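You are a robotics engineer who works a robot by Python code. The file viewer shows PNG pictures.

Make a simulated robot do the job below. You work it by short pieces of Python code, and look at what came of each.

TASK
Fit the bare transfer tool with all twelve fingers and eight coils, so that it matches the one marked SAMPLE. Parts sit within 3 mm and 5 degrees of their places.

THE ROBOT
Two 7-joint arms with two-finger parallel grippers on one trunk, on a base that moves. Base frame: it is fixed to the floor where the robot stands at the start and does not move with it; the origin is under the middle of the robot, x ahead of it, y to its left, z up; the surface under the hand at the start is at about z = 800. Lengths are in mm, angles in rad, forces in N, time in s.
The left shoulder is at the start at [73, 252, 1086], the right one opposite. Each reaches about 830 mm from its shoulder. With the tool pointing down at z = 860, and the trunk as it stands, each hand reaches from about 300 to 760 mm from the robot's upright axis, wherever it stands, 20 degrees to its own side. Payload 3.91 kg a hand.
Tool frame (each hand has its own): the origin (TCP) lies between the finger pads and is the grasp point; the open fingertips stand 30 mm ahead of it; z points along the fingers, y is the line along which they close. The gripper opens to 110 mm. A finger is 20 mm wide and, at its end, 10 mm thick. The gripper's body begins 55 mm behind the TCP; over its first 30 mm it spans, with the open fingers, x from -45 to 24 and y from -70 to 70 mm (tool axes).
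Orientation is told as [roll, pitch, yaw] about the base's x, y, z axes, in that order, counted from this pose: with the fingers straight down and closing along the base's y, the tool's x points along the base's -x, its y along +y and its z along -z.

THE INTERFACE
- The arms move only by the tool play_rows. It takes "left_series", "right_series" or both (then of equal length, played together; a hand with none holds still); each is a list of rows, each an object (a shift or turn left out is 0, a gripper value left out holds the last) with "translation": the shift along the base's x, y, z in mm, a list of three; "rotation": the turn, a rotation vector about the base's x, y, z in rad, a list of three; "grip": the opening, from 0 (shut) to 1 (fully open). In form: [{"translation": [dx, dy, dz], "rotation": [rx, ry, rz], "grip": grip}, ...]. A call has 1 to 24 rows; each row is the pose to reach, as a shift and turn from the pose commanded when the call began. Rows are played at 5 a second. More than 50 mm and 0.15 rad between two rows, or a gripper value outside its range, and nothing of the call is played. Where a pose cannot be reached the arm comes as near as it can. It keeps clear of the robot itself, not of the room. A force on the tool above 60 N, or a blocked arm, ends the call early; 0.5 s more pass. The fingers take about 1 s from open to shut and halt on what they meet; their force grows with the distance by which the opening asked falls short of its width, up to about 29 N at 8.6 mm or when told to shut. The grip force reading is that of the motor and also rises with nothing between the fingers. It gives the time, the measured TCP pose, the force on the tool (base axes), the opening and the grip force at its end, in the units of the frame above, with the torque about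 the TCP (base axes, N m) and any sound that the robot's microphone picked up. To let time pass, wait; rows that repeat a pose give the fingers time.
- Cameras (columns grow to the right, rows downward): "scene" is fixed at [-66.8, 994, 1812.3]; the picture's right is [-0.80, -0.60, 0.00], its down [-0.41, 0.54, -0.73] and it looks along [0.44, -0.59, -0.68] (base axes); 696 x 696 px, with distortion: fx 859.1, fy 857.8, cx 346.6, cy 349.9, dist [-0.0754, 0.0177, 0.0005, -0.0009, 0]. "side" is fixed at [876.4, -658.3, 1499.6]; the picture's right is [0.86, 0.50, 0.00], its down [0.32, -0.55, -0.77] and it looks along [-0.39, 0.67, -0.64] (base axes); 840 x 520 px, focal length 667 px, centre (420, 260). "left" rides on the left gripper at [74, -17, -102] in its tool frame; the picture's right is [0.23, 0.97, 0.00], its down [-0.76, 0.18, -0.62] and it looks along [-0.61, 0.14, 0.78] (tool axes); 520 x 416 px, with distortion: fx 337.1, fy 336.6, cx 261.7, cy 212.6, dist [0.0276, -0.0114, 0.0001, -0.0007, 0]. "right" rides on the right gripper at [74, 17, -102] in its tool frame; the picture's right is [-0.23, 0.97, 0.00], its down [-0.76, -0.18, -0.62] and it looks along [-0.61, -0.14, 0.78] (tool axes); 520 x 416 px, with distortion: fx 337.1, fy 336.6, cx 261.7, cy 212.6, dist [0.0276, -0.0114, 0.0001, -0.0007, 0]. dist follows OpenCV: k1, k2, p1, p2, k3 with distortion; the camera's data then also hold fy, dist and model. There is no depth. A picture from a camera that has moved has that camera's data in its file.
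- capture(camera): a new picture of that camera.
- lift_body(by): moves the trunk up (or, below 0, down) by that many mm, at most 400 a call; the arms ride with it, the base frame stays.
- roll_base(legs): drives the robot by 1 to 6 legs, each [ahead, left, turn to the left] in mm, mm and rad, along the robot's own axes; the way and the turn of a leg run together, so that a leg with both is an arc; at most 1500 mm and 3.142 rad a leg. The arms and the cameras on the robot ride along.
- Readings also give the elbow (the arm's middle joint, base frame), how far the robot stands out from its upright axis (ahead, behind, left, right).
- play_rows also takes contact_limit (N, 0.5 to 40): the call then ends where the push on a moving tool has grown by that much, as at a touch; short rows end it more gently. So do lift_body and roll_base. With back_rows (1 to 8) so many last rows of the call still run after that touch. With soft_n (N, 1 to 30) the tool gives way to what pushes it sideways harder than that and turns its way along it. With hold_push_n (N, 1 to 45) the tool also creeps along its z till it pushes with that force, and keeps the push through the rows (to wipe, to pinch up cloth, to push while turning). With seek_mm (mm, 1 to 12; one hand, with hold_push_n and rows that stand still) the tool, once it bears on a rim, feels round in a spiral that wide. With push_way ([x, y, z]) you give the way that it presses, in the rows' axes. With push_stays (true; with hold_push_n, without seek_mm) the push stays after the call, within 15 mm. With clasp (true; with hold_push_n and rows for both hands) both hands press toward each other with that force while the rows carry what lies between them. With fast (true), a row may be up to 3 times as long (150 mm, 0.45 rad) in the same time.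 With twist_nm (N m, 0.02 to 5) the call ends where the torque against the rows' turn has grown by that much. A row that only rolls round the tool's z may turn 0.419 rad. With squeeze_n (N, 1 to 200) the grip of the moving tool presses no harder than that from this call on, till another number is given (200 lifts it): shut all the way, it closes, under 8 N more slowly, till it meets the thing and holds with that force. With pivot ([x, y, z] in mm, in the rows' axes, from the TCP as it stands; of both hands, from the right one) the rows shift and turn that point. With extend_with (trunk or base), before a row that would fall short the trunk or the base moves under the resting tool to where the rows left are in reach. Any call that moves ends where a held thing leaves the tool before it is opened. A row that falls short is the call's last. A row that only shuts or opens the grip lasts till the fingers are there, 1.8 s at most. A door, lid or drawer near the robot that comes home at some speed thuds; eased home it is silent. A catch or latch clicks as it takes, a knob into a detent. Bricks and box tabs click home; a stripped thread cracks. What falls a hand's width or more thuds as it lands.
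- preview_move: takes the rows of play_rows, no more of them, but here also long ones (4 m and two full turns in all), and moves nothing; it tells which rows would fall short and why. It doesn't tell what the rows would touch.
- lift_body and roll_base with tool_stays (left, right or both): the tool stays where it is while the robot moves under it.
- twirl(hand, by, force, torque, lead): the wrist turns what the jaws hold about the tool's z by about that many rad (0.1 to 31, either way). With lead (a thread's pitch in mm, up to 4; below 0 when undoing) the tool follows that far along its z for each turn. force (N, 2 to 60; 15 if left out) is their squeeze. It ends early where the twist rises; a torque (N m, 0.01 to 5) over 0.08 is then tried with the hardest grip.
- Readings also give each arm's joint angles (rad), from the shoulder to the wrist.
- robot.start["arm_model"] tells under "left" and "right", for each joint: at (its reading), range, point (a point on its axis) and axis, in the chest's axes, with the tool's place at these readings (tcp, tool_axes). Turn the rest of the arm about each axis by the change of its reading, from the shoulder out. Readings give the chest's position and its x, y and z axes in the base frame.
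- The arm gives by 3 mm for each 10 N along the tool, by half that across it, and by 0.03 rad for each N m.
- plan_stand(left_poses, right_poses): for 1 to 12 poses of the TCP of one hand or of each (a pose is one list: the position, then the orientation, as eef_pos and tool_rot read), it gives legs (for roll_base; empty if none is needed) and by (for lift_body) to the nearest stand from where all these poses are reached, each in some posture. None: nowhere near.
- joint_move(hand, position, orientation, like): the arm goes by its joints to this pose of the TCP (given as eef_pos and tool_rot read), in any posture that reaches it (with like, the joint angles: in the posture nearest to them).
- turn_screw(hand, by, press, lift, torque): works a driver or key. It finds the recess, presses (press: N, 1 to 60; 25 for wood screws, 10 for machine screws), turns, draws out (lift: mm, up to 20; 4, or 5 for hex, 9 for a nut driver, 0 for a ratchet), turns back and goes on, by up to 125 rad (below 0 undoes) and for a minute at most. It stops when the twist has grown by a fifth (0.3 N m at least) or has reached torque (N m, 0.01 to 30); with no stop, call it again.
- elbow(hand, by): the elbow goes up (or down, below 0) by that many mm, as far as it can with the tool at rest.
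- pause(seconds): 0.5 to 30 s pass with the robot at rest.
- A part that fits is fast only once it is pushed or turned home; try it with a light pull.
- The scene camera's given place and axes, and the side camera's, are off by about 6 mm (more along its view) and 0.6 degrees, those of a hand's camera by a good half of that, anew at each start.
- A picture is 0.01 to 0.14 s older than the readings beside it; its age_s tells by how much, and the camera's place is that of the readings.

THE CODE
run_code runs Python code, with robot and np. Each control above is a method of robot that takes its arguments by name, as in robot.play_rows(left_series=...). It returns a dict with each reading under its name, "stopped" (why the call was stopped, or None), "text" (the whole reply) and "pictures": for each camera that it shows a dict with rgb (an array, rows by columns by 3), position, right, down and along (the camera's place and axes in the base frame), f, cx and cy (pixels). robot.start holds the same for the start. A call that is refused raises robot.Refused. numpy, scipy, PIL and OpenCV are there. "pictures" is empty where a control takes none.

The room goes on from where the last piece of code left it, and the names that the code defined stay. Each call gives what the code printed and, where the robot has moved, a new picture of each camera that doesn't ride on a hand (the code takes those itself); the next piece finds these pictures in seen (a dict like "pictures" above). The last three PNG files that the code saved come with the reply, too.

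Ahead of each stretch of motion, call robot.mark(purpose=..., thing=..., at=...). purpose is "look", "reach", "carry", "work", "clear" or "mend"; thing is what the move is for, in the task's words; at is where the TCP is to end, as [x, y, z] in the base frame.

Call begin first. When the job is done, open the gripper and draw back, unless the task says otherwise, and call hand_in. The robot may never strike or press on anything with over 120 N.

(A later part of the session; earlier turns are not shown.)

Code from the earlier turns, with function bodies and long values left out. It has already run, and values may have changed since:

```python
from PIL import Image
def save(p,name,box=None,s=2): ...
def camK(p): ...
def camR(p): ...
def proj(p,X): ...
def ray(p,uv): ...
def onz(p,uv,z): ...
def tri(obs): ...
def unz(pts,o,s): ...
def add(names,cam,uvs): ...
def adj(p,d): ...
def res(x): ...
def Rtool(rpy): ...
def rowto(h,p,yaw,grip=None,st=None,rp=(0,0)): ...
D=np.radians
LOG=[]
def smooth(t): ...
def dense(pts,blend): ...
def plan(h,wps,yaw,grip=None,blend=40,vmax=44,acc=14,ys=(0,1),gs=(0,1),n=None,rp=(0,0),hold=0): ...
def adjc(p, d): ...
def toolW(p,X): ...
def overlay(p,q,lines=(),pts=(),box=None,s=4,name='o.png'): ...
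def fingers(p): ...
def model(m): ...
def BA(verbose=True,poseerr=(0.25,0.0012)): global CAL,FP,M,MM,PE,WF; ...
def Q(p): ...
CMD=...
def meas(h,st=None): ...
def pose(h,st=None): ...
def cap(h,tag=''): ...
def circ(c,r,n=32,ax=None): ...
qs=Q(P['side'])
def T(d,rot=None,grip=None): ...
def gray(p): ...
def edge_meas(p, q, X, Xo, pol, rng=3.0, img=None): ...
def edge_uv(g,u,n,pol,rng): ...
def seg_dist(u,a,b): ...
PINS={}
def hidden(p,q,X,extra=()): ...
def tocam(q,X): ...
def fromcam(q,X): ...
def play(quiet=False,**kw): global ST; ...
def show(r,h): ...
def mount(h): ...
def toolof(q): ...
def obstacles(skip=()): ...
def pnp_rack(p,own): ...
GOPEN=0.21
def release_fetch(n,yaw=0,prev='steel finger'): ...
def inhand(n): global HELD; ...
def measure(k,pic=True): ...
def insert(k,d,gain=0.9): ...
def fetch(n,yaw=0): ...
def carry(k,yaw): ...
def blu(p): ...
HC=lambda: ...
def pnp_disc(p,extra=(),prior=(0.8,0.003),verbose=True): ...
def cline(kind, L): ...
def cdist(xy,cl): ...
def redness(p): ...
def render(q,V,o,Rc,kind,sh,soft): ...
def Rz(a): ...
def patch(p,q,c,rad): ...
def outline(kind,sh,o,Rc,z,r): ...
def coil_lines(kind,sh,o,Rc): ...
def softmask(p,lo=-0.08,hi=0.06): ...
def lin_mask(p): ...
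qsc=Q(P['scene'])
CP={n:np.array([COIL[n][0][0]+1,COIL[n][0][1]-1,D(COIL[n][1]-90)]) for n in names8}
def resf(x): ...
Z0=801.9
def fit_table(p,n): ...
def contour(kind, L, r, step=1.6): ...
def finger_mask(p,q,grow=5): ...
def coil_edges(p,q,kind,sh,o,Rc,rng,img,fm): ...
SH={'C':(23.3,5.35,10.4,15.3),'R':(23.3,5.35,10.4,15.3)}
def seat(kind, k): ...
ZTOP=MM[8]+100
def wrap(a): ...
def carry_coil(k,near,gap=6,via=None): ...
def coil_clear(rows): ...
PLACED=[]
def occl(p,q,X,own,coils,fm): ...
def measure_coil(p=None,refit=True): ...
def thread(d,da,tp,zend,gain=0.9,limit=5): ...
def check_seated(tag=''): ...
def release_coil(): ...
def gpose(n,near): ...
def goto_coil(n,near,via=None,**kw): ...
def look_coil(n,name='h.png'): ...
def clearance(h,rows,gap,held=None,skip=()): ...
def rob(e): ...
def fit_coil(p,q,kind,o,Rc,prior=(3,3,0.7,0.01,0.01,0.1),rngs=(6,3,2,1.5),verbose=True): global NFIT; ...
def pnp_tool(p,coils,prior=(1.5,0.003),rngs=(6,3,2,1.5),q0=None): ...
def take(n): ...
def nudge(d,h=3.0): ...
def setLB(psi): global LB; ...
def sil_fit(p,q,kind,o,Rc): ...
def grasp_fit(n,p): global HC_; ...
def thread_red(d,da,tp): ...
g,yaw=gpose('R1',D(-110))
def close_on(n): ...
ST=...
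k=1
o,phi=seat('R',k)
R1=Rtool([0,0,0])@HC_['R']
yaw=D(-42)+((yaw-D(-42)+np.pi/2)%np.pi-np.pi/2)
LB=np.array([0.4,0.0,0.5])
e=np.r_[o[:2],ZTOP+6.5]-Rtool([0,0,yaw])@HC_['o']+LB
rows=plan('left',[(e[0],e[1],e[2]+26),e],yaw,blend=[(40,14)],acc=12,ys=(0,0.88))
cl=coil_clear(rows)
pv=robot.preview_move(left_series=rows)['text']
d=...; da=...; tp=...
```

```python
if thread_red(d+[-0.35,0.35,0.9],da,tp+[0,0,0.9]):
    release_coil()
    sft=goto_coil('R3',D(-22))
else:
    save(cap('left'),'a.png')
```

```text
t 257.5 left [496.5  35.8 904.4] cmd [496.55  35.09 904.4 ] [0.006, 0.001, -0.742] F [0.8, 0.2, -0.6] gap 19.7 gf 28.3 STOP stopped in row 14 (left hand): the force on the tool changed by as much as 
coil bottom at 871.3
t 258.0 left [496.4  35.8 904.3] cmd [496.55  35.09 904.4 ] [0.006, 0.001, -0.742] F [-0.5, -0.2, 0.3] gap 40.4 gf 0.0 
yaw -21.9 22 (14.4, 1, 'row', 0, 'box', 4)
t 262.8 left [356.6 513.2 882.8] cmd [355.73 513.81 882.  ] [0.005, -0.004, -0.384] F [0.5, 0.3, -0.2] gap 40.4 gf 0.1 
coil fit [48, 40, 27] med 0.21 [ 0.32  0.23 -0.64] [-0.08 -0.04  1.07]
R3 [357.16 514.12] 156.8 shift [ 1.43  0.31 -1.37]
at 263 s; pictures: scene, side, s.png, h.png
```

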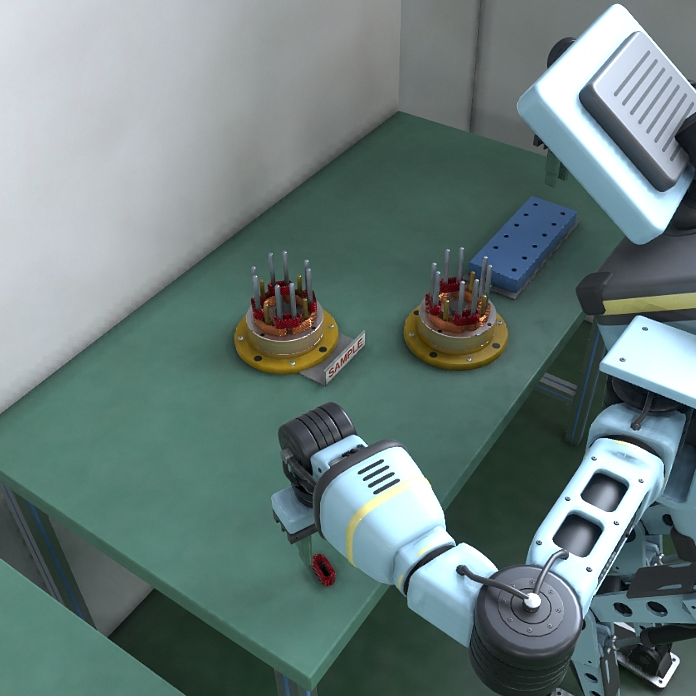

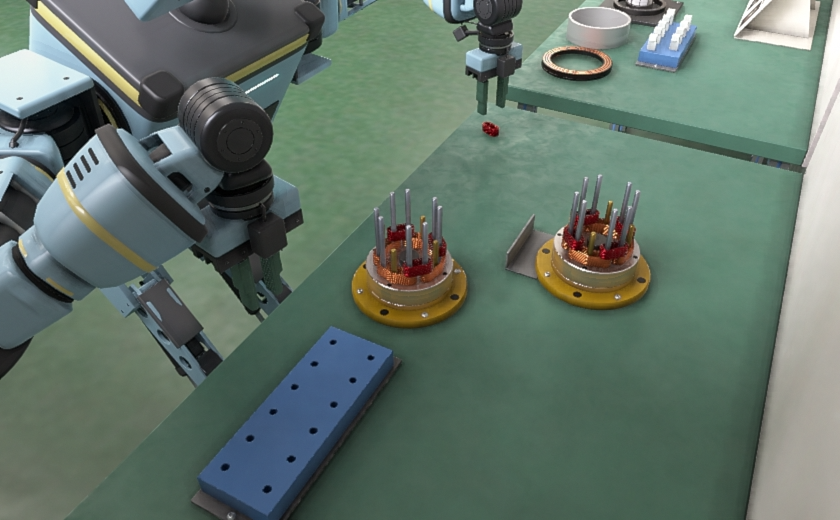

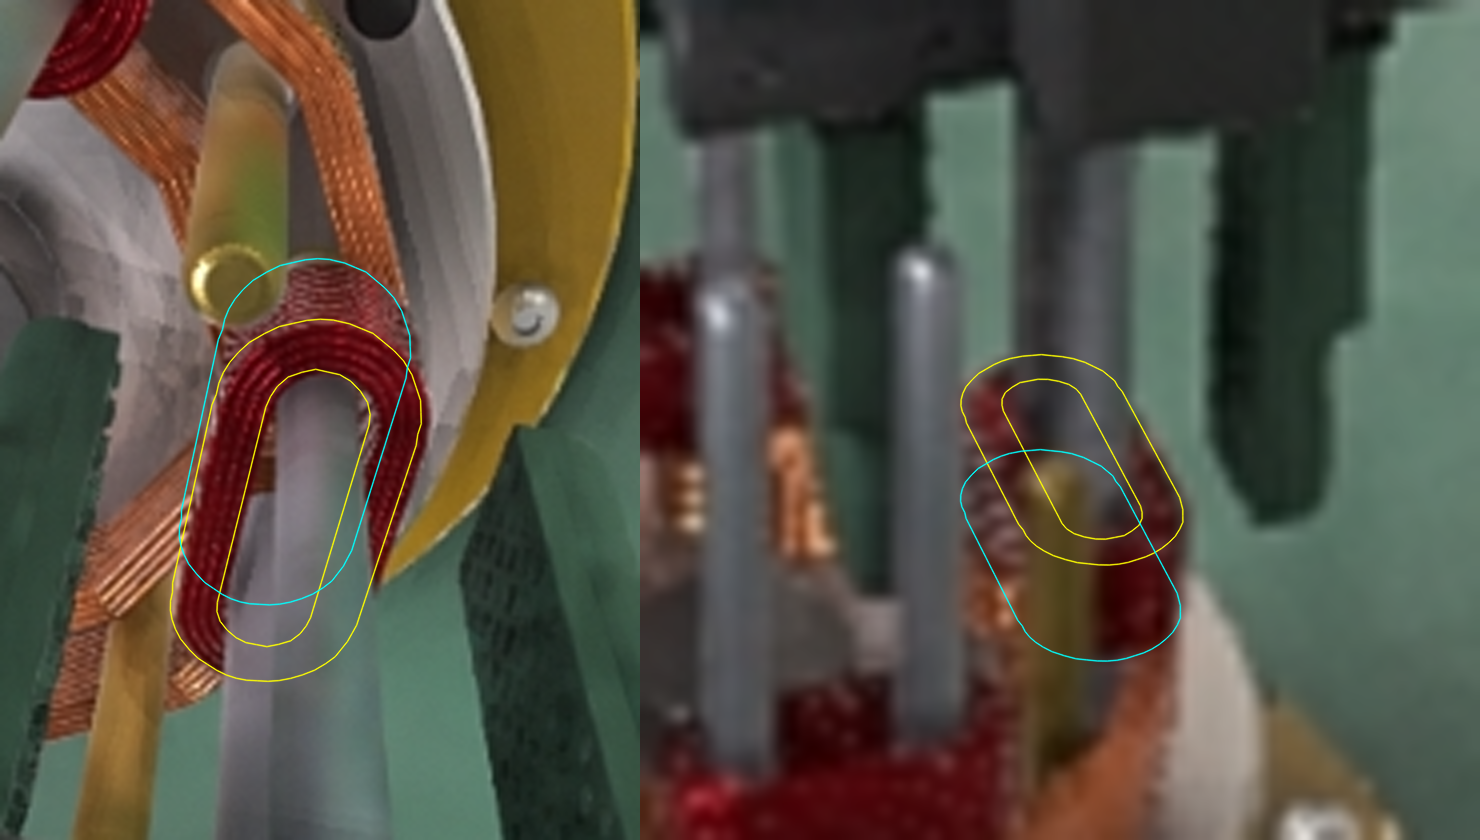

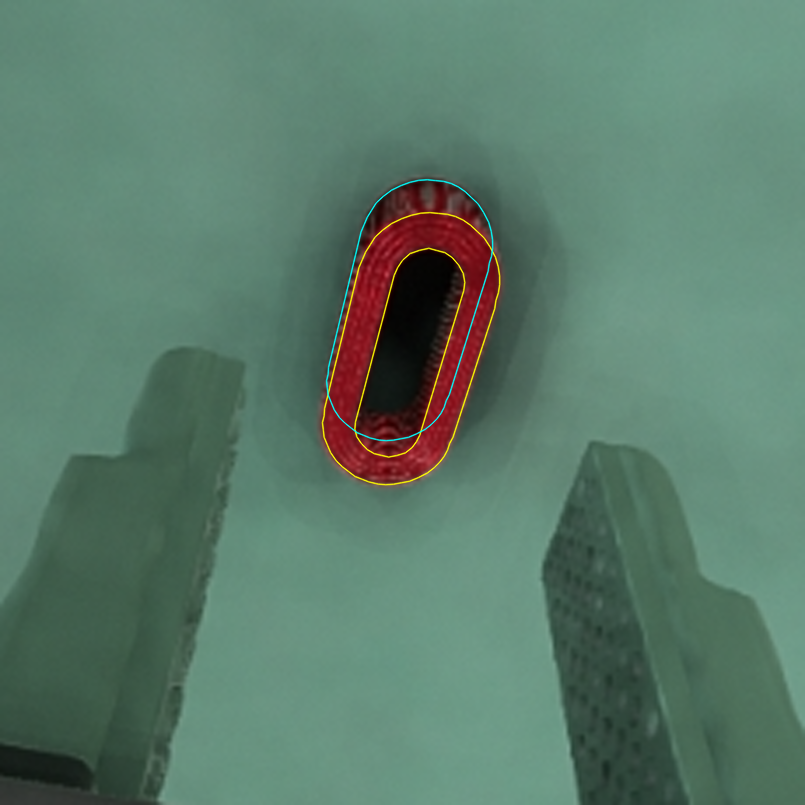

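```python
LB=np.array([0.8,0.3,0.5])
if take('R3'):
    carry_coil(7,D(-42),gap=6)
    d,da,tp=measure_coil()
```

```text
t 264.1 left [358.3 513.6 837.4] cmd [357.16 514.12 837.  ] [0.003, -0.001, -0.407] F [-0.5, 0.0, 0.7] gap 40.4 gf 0.0 
coil seen where expected: 1.0
t 264.6 left [358.3 513.6 837.3] cmd [357.16 514.12 837.  ] [0.003, -0.001, -0.407] F [0.3, 0.0, -0.4] gap 19.6 gf 29.2 
silhouette [-0.05 -0.57 35.65] -0.8
coil fit [19, 25, 25] med 0.17 [-0.19 -0.38 -0.33] [-0.2   0.08  0.39]
in hand [ 0.14 -0.94 35.98] [0.4  0.21 0.42]
yaw -42.0 rows 23 (6.5, 22)
t 269.5 left [438.7 -30.  997.3] cmd [438.38 -29.72 997.93] [0.0, -0.007, -0.729] F [-0.3, 0.0, -0.2] gap 19.8 gf 28.7 
coil fit [15, 26, 22] med 0.13 [ 0.09 -0.06  0.08] [ 0.26 -0.26  0.18]
pnp [144  23  25] [-1, 0, 1, 2, 3, 4, 5, 6, 8, 9] med 0.34 d [ 0.13 -0.45  1.32] [ 0.04 -0.11  0.01] [ 3.17  3.59 65.86]
coil-tops [ 1.62 -1.27  5.37] turn 0.48 tilt [-0.23  0.23] tcp-cmd [ 0.61 -1.4  -1.22]
at 270 s; pictures: scene, side, g.png, m.png
```

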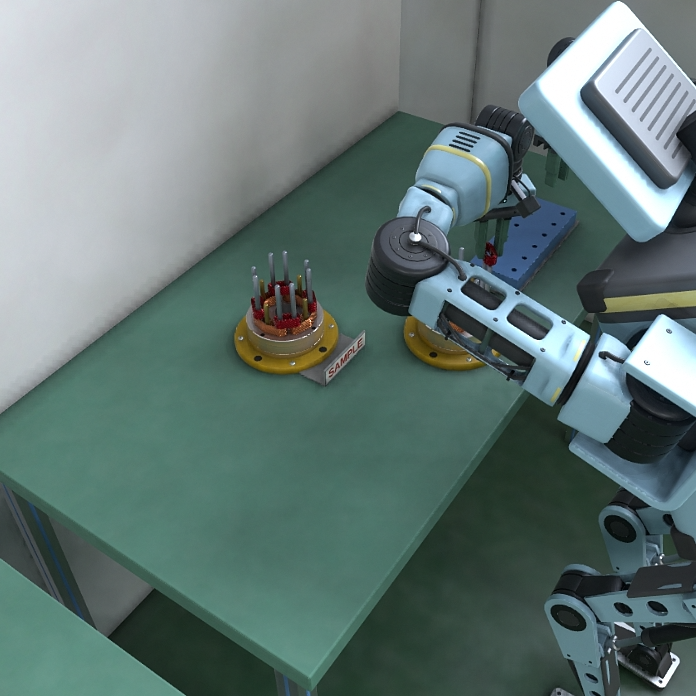

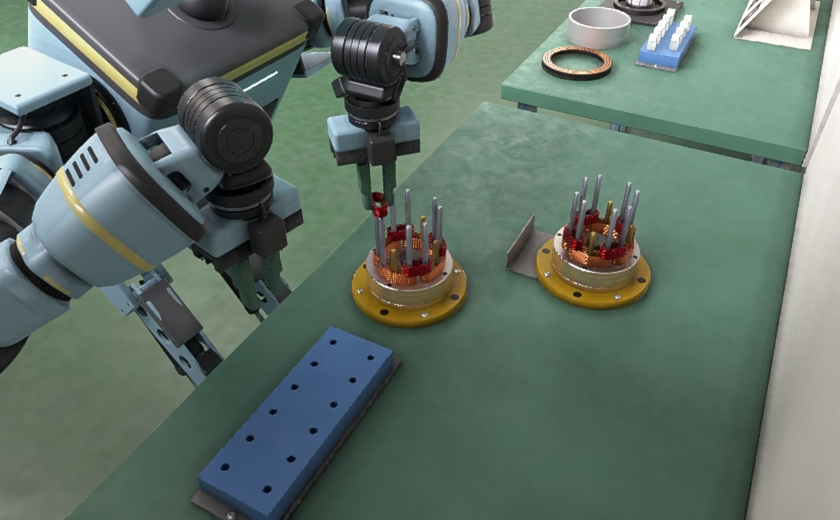

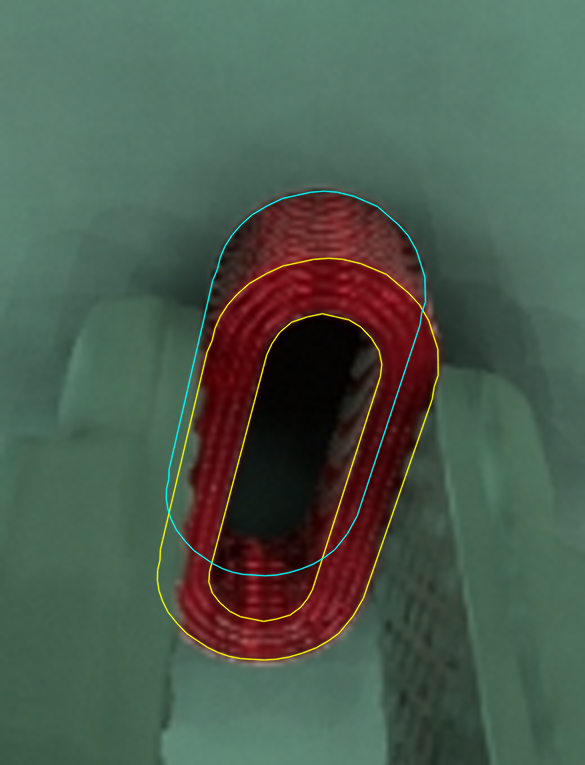

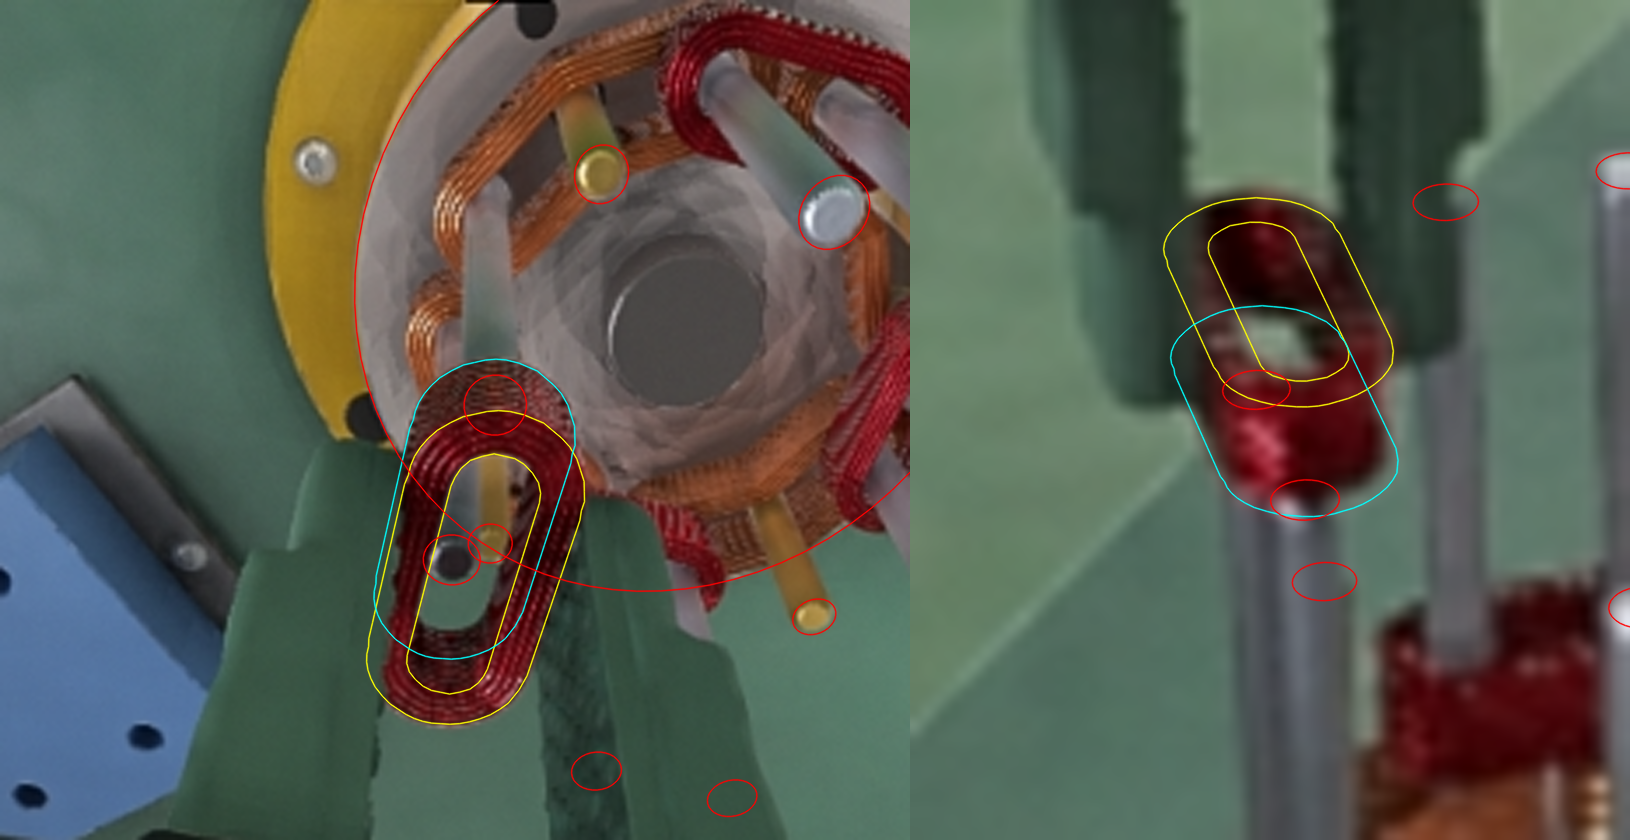

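```python
if thread_red(d+[-0.35,0.35,0.9],da,tp+[0,0,0.9]):
    release_coil()
    c=CMD['left'][0];e=[400.,330.,1015.]
    rows=plan('left',[(c[0],c[1],1015),e],D(-15),grip=1.0,gs=(0.33,1),blend=[(22,50)],acc=13,ys=(0.25,1))
    cl=clearance('left',rows,41);pv=robot.preview_move(left_series=rows)['text'];print(cl,pv)
    rr=[T((0,0,0),grip=r_.get('grip',GOPEN)) for r_ in rows]
    if cl[0]>4 and pv.startswith('every'):
        robot.mark(purpose='clear',thing='red coil',at=e)
        play(left_series=rows,right_series=rr)
        def avg(c): return np.mean([robot.capture(camera=c)['pictures'][c]['rgb'].astype(float) for i in range(4)],0).astype(np.uint8)
        fs={'rgb':avg('side')};fc={'rgb':avg('scene')}
        def sheet(p_,q_,s,name):
            ims=[]
            for dx in (np.zeros(3),np.array([MM[10]-MM[6],MM[11]-MM[7],0])):
                v=proj(q_,HC()+dx+[0,0,35])[0].astype(int);box=(v[0]-48,v[1]-58,v[0]+48,v[1]+52)
                L=sum([coil_lines(k,SH[k],o+dx,R)[1:] for k,o,R in PLACED],[])+[(circ(M[f'H{k}']+dx+[0,0,PINS[k]-1],4),(255,255,255)) for k in range(12)]
                ims.append(np.vstack([overlay(p_,q_,[],box=box,s=s,name=None),overlay(p_,q_,L,box=box,s=s,name=None)]))
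            Image.fromarray(np.hstack(ims)).save(name)
        sheet(fs,qs,7,'a.png');sheet(fc,qsc,7,'b.png')
else:
    save(cap('left'),'a.png')
```

```text
t 274.6 left [437.  -28.4 908. ] cmd [437.23 -28.9  908.  ] [0.002, -0.007, -0.729] F [0.7, -0.3, 0.2] gap 19.8 gf 29.1 STOP stopped in row 14 (left hand): the force on the tool changed by as much as 
coil bottom at 872.0
t 275.1 left [437.  -28.3 908. ] cmd [437.23 -28.9  908.  ] [0.002, -0.007, -0.729] F [-0.4, -0.7, -0.1] gap 40.9 gf 0.0 
(14.9, 8, 'row', 0, 'box', 2) every row is in reach
t 278.6 left [ 399.9  330.7 1013.9] cmd [ 400.  330. 1015.] [0.003, 0.003, -0.262] F [-0.2, 0.5, -0.5] gap 110.2 gf 0.0 
t 278.6 right [ 440.5 -270.7 1014.1] cmd [ 440.  -270.  1016.3] [0.008, 0.001, -0.176] F [0.3, 0.2, 0.2] gap 110.1 gf 0.2
at 279 s; pictures: scene, side, s.png, a.png, b.png
```

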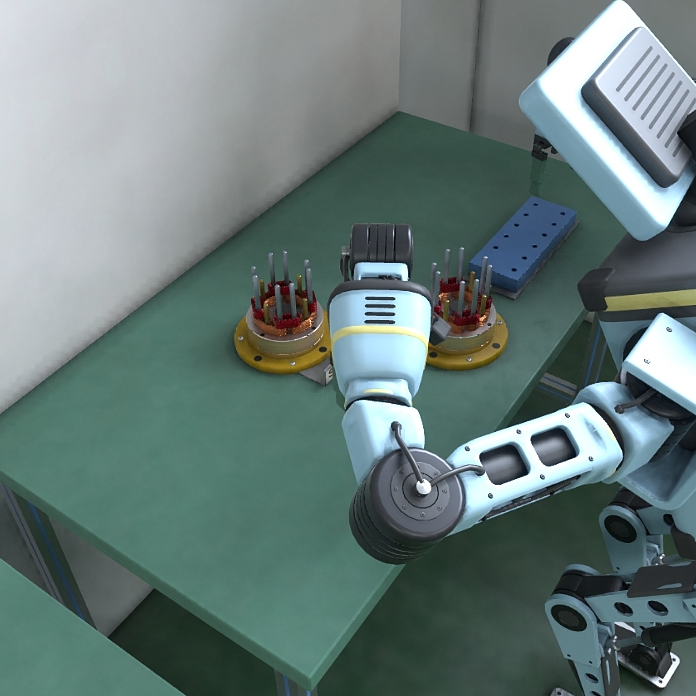

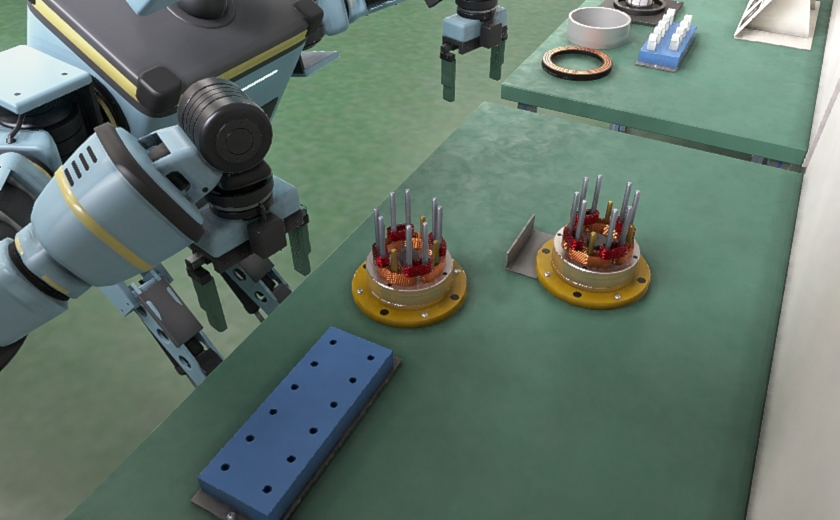

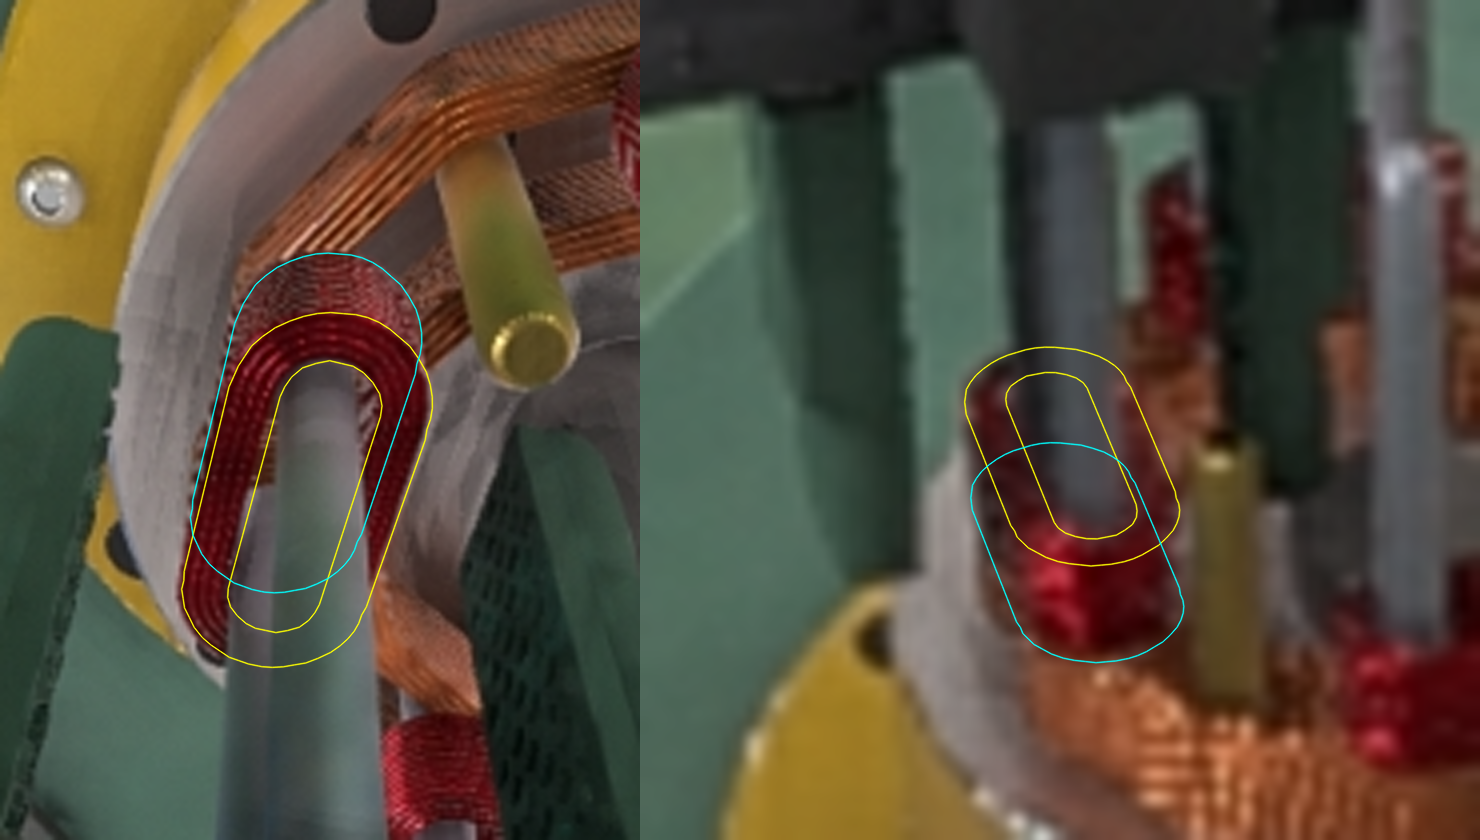

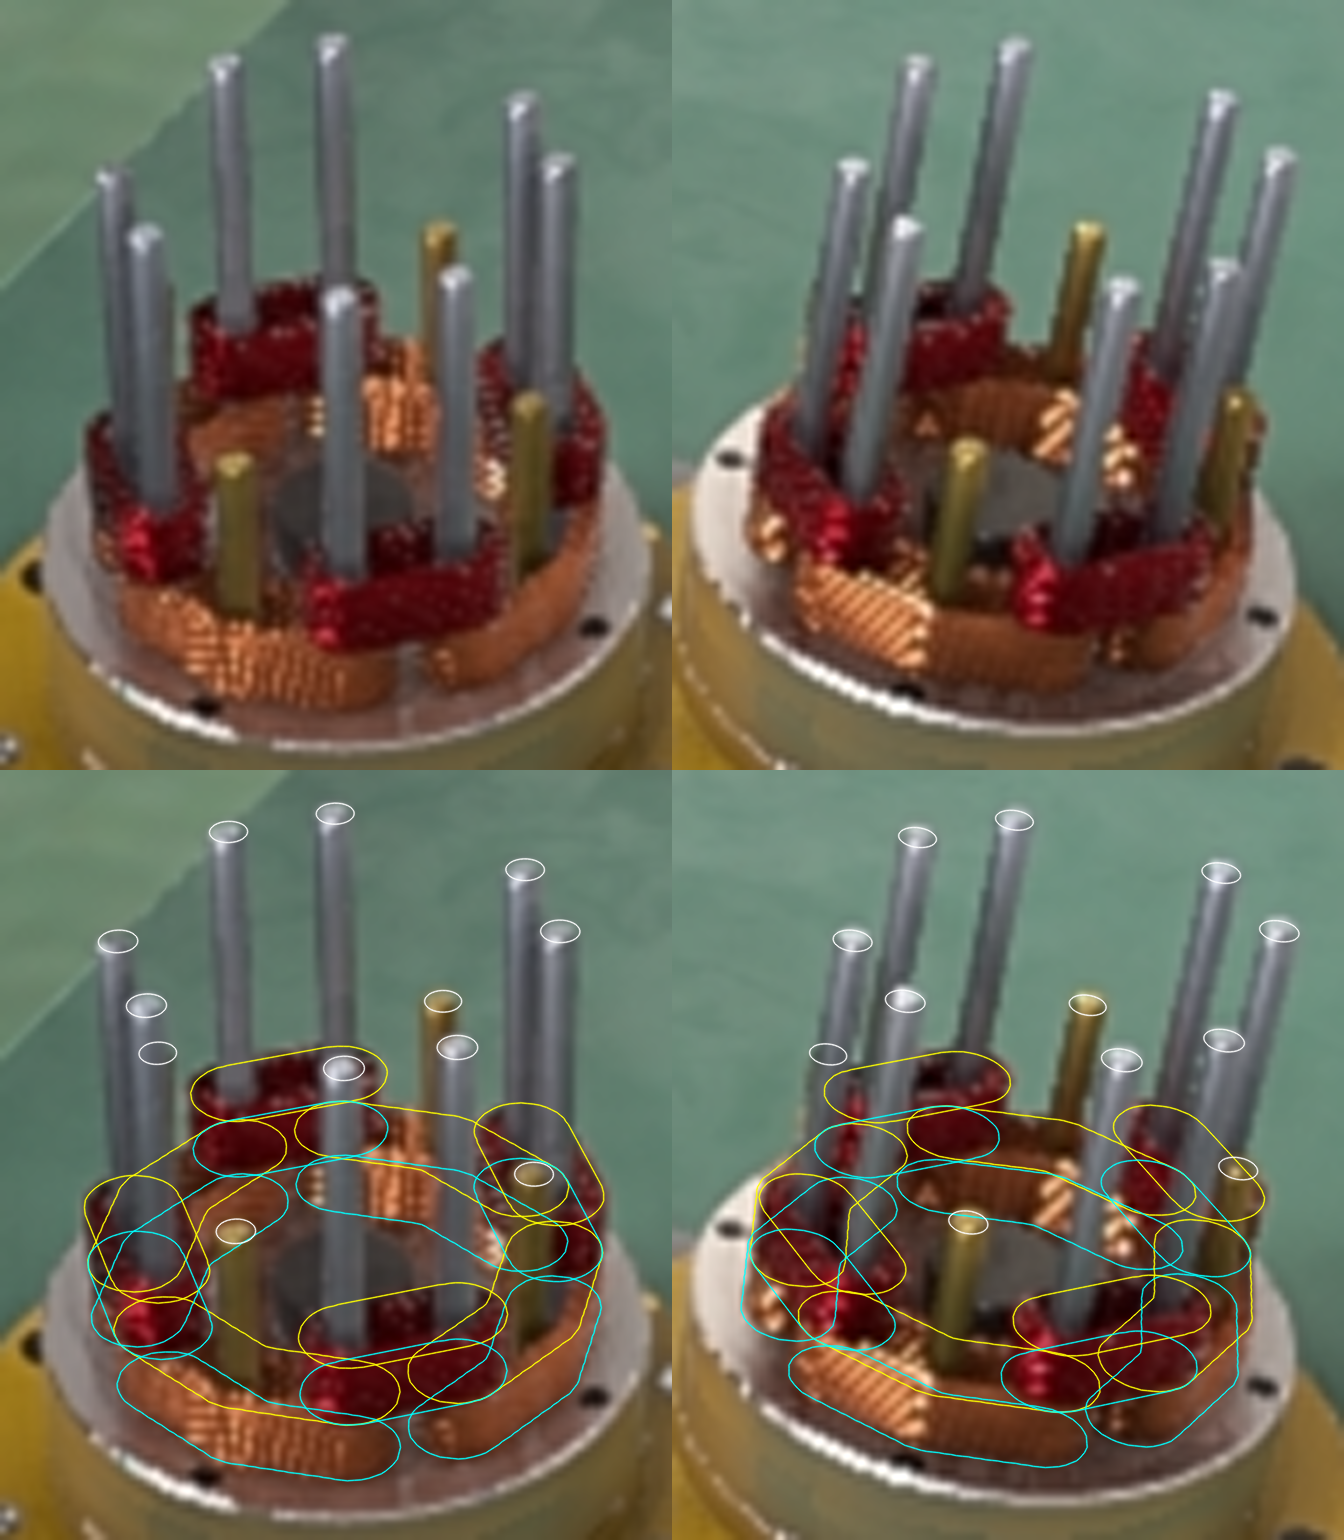

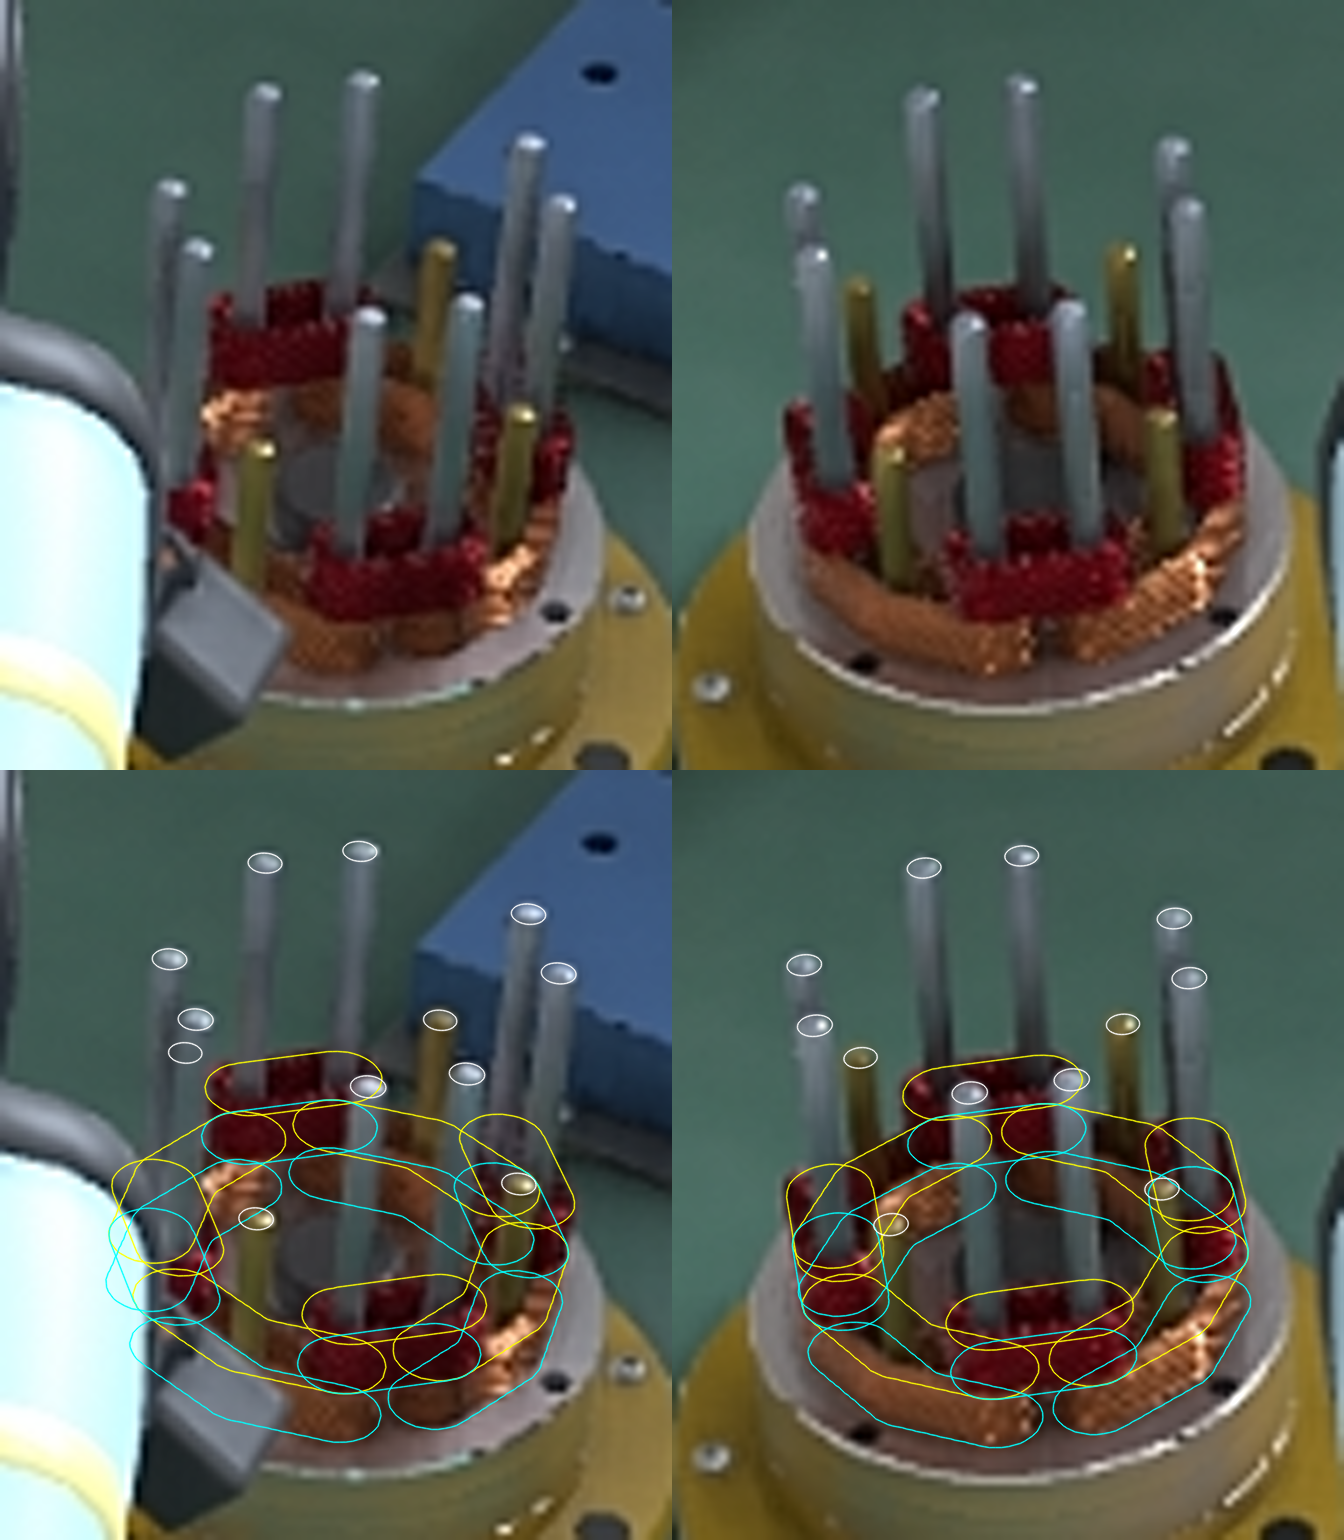

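Request:
hand_in()

```text
Handed in.
```

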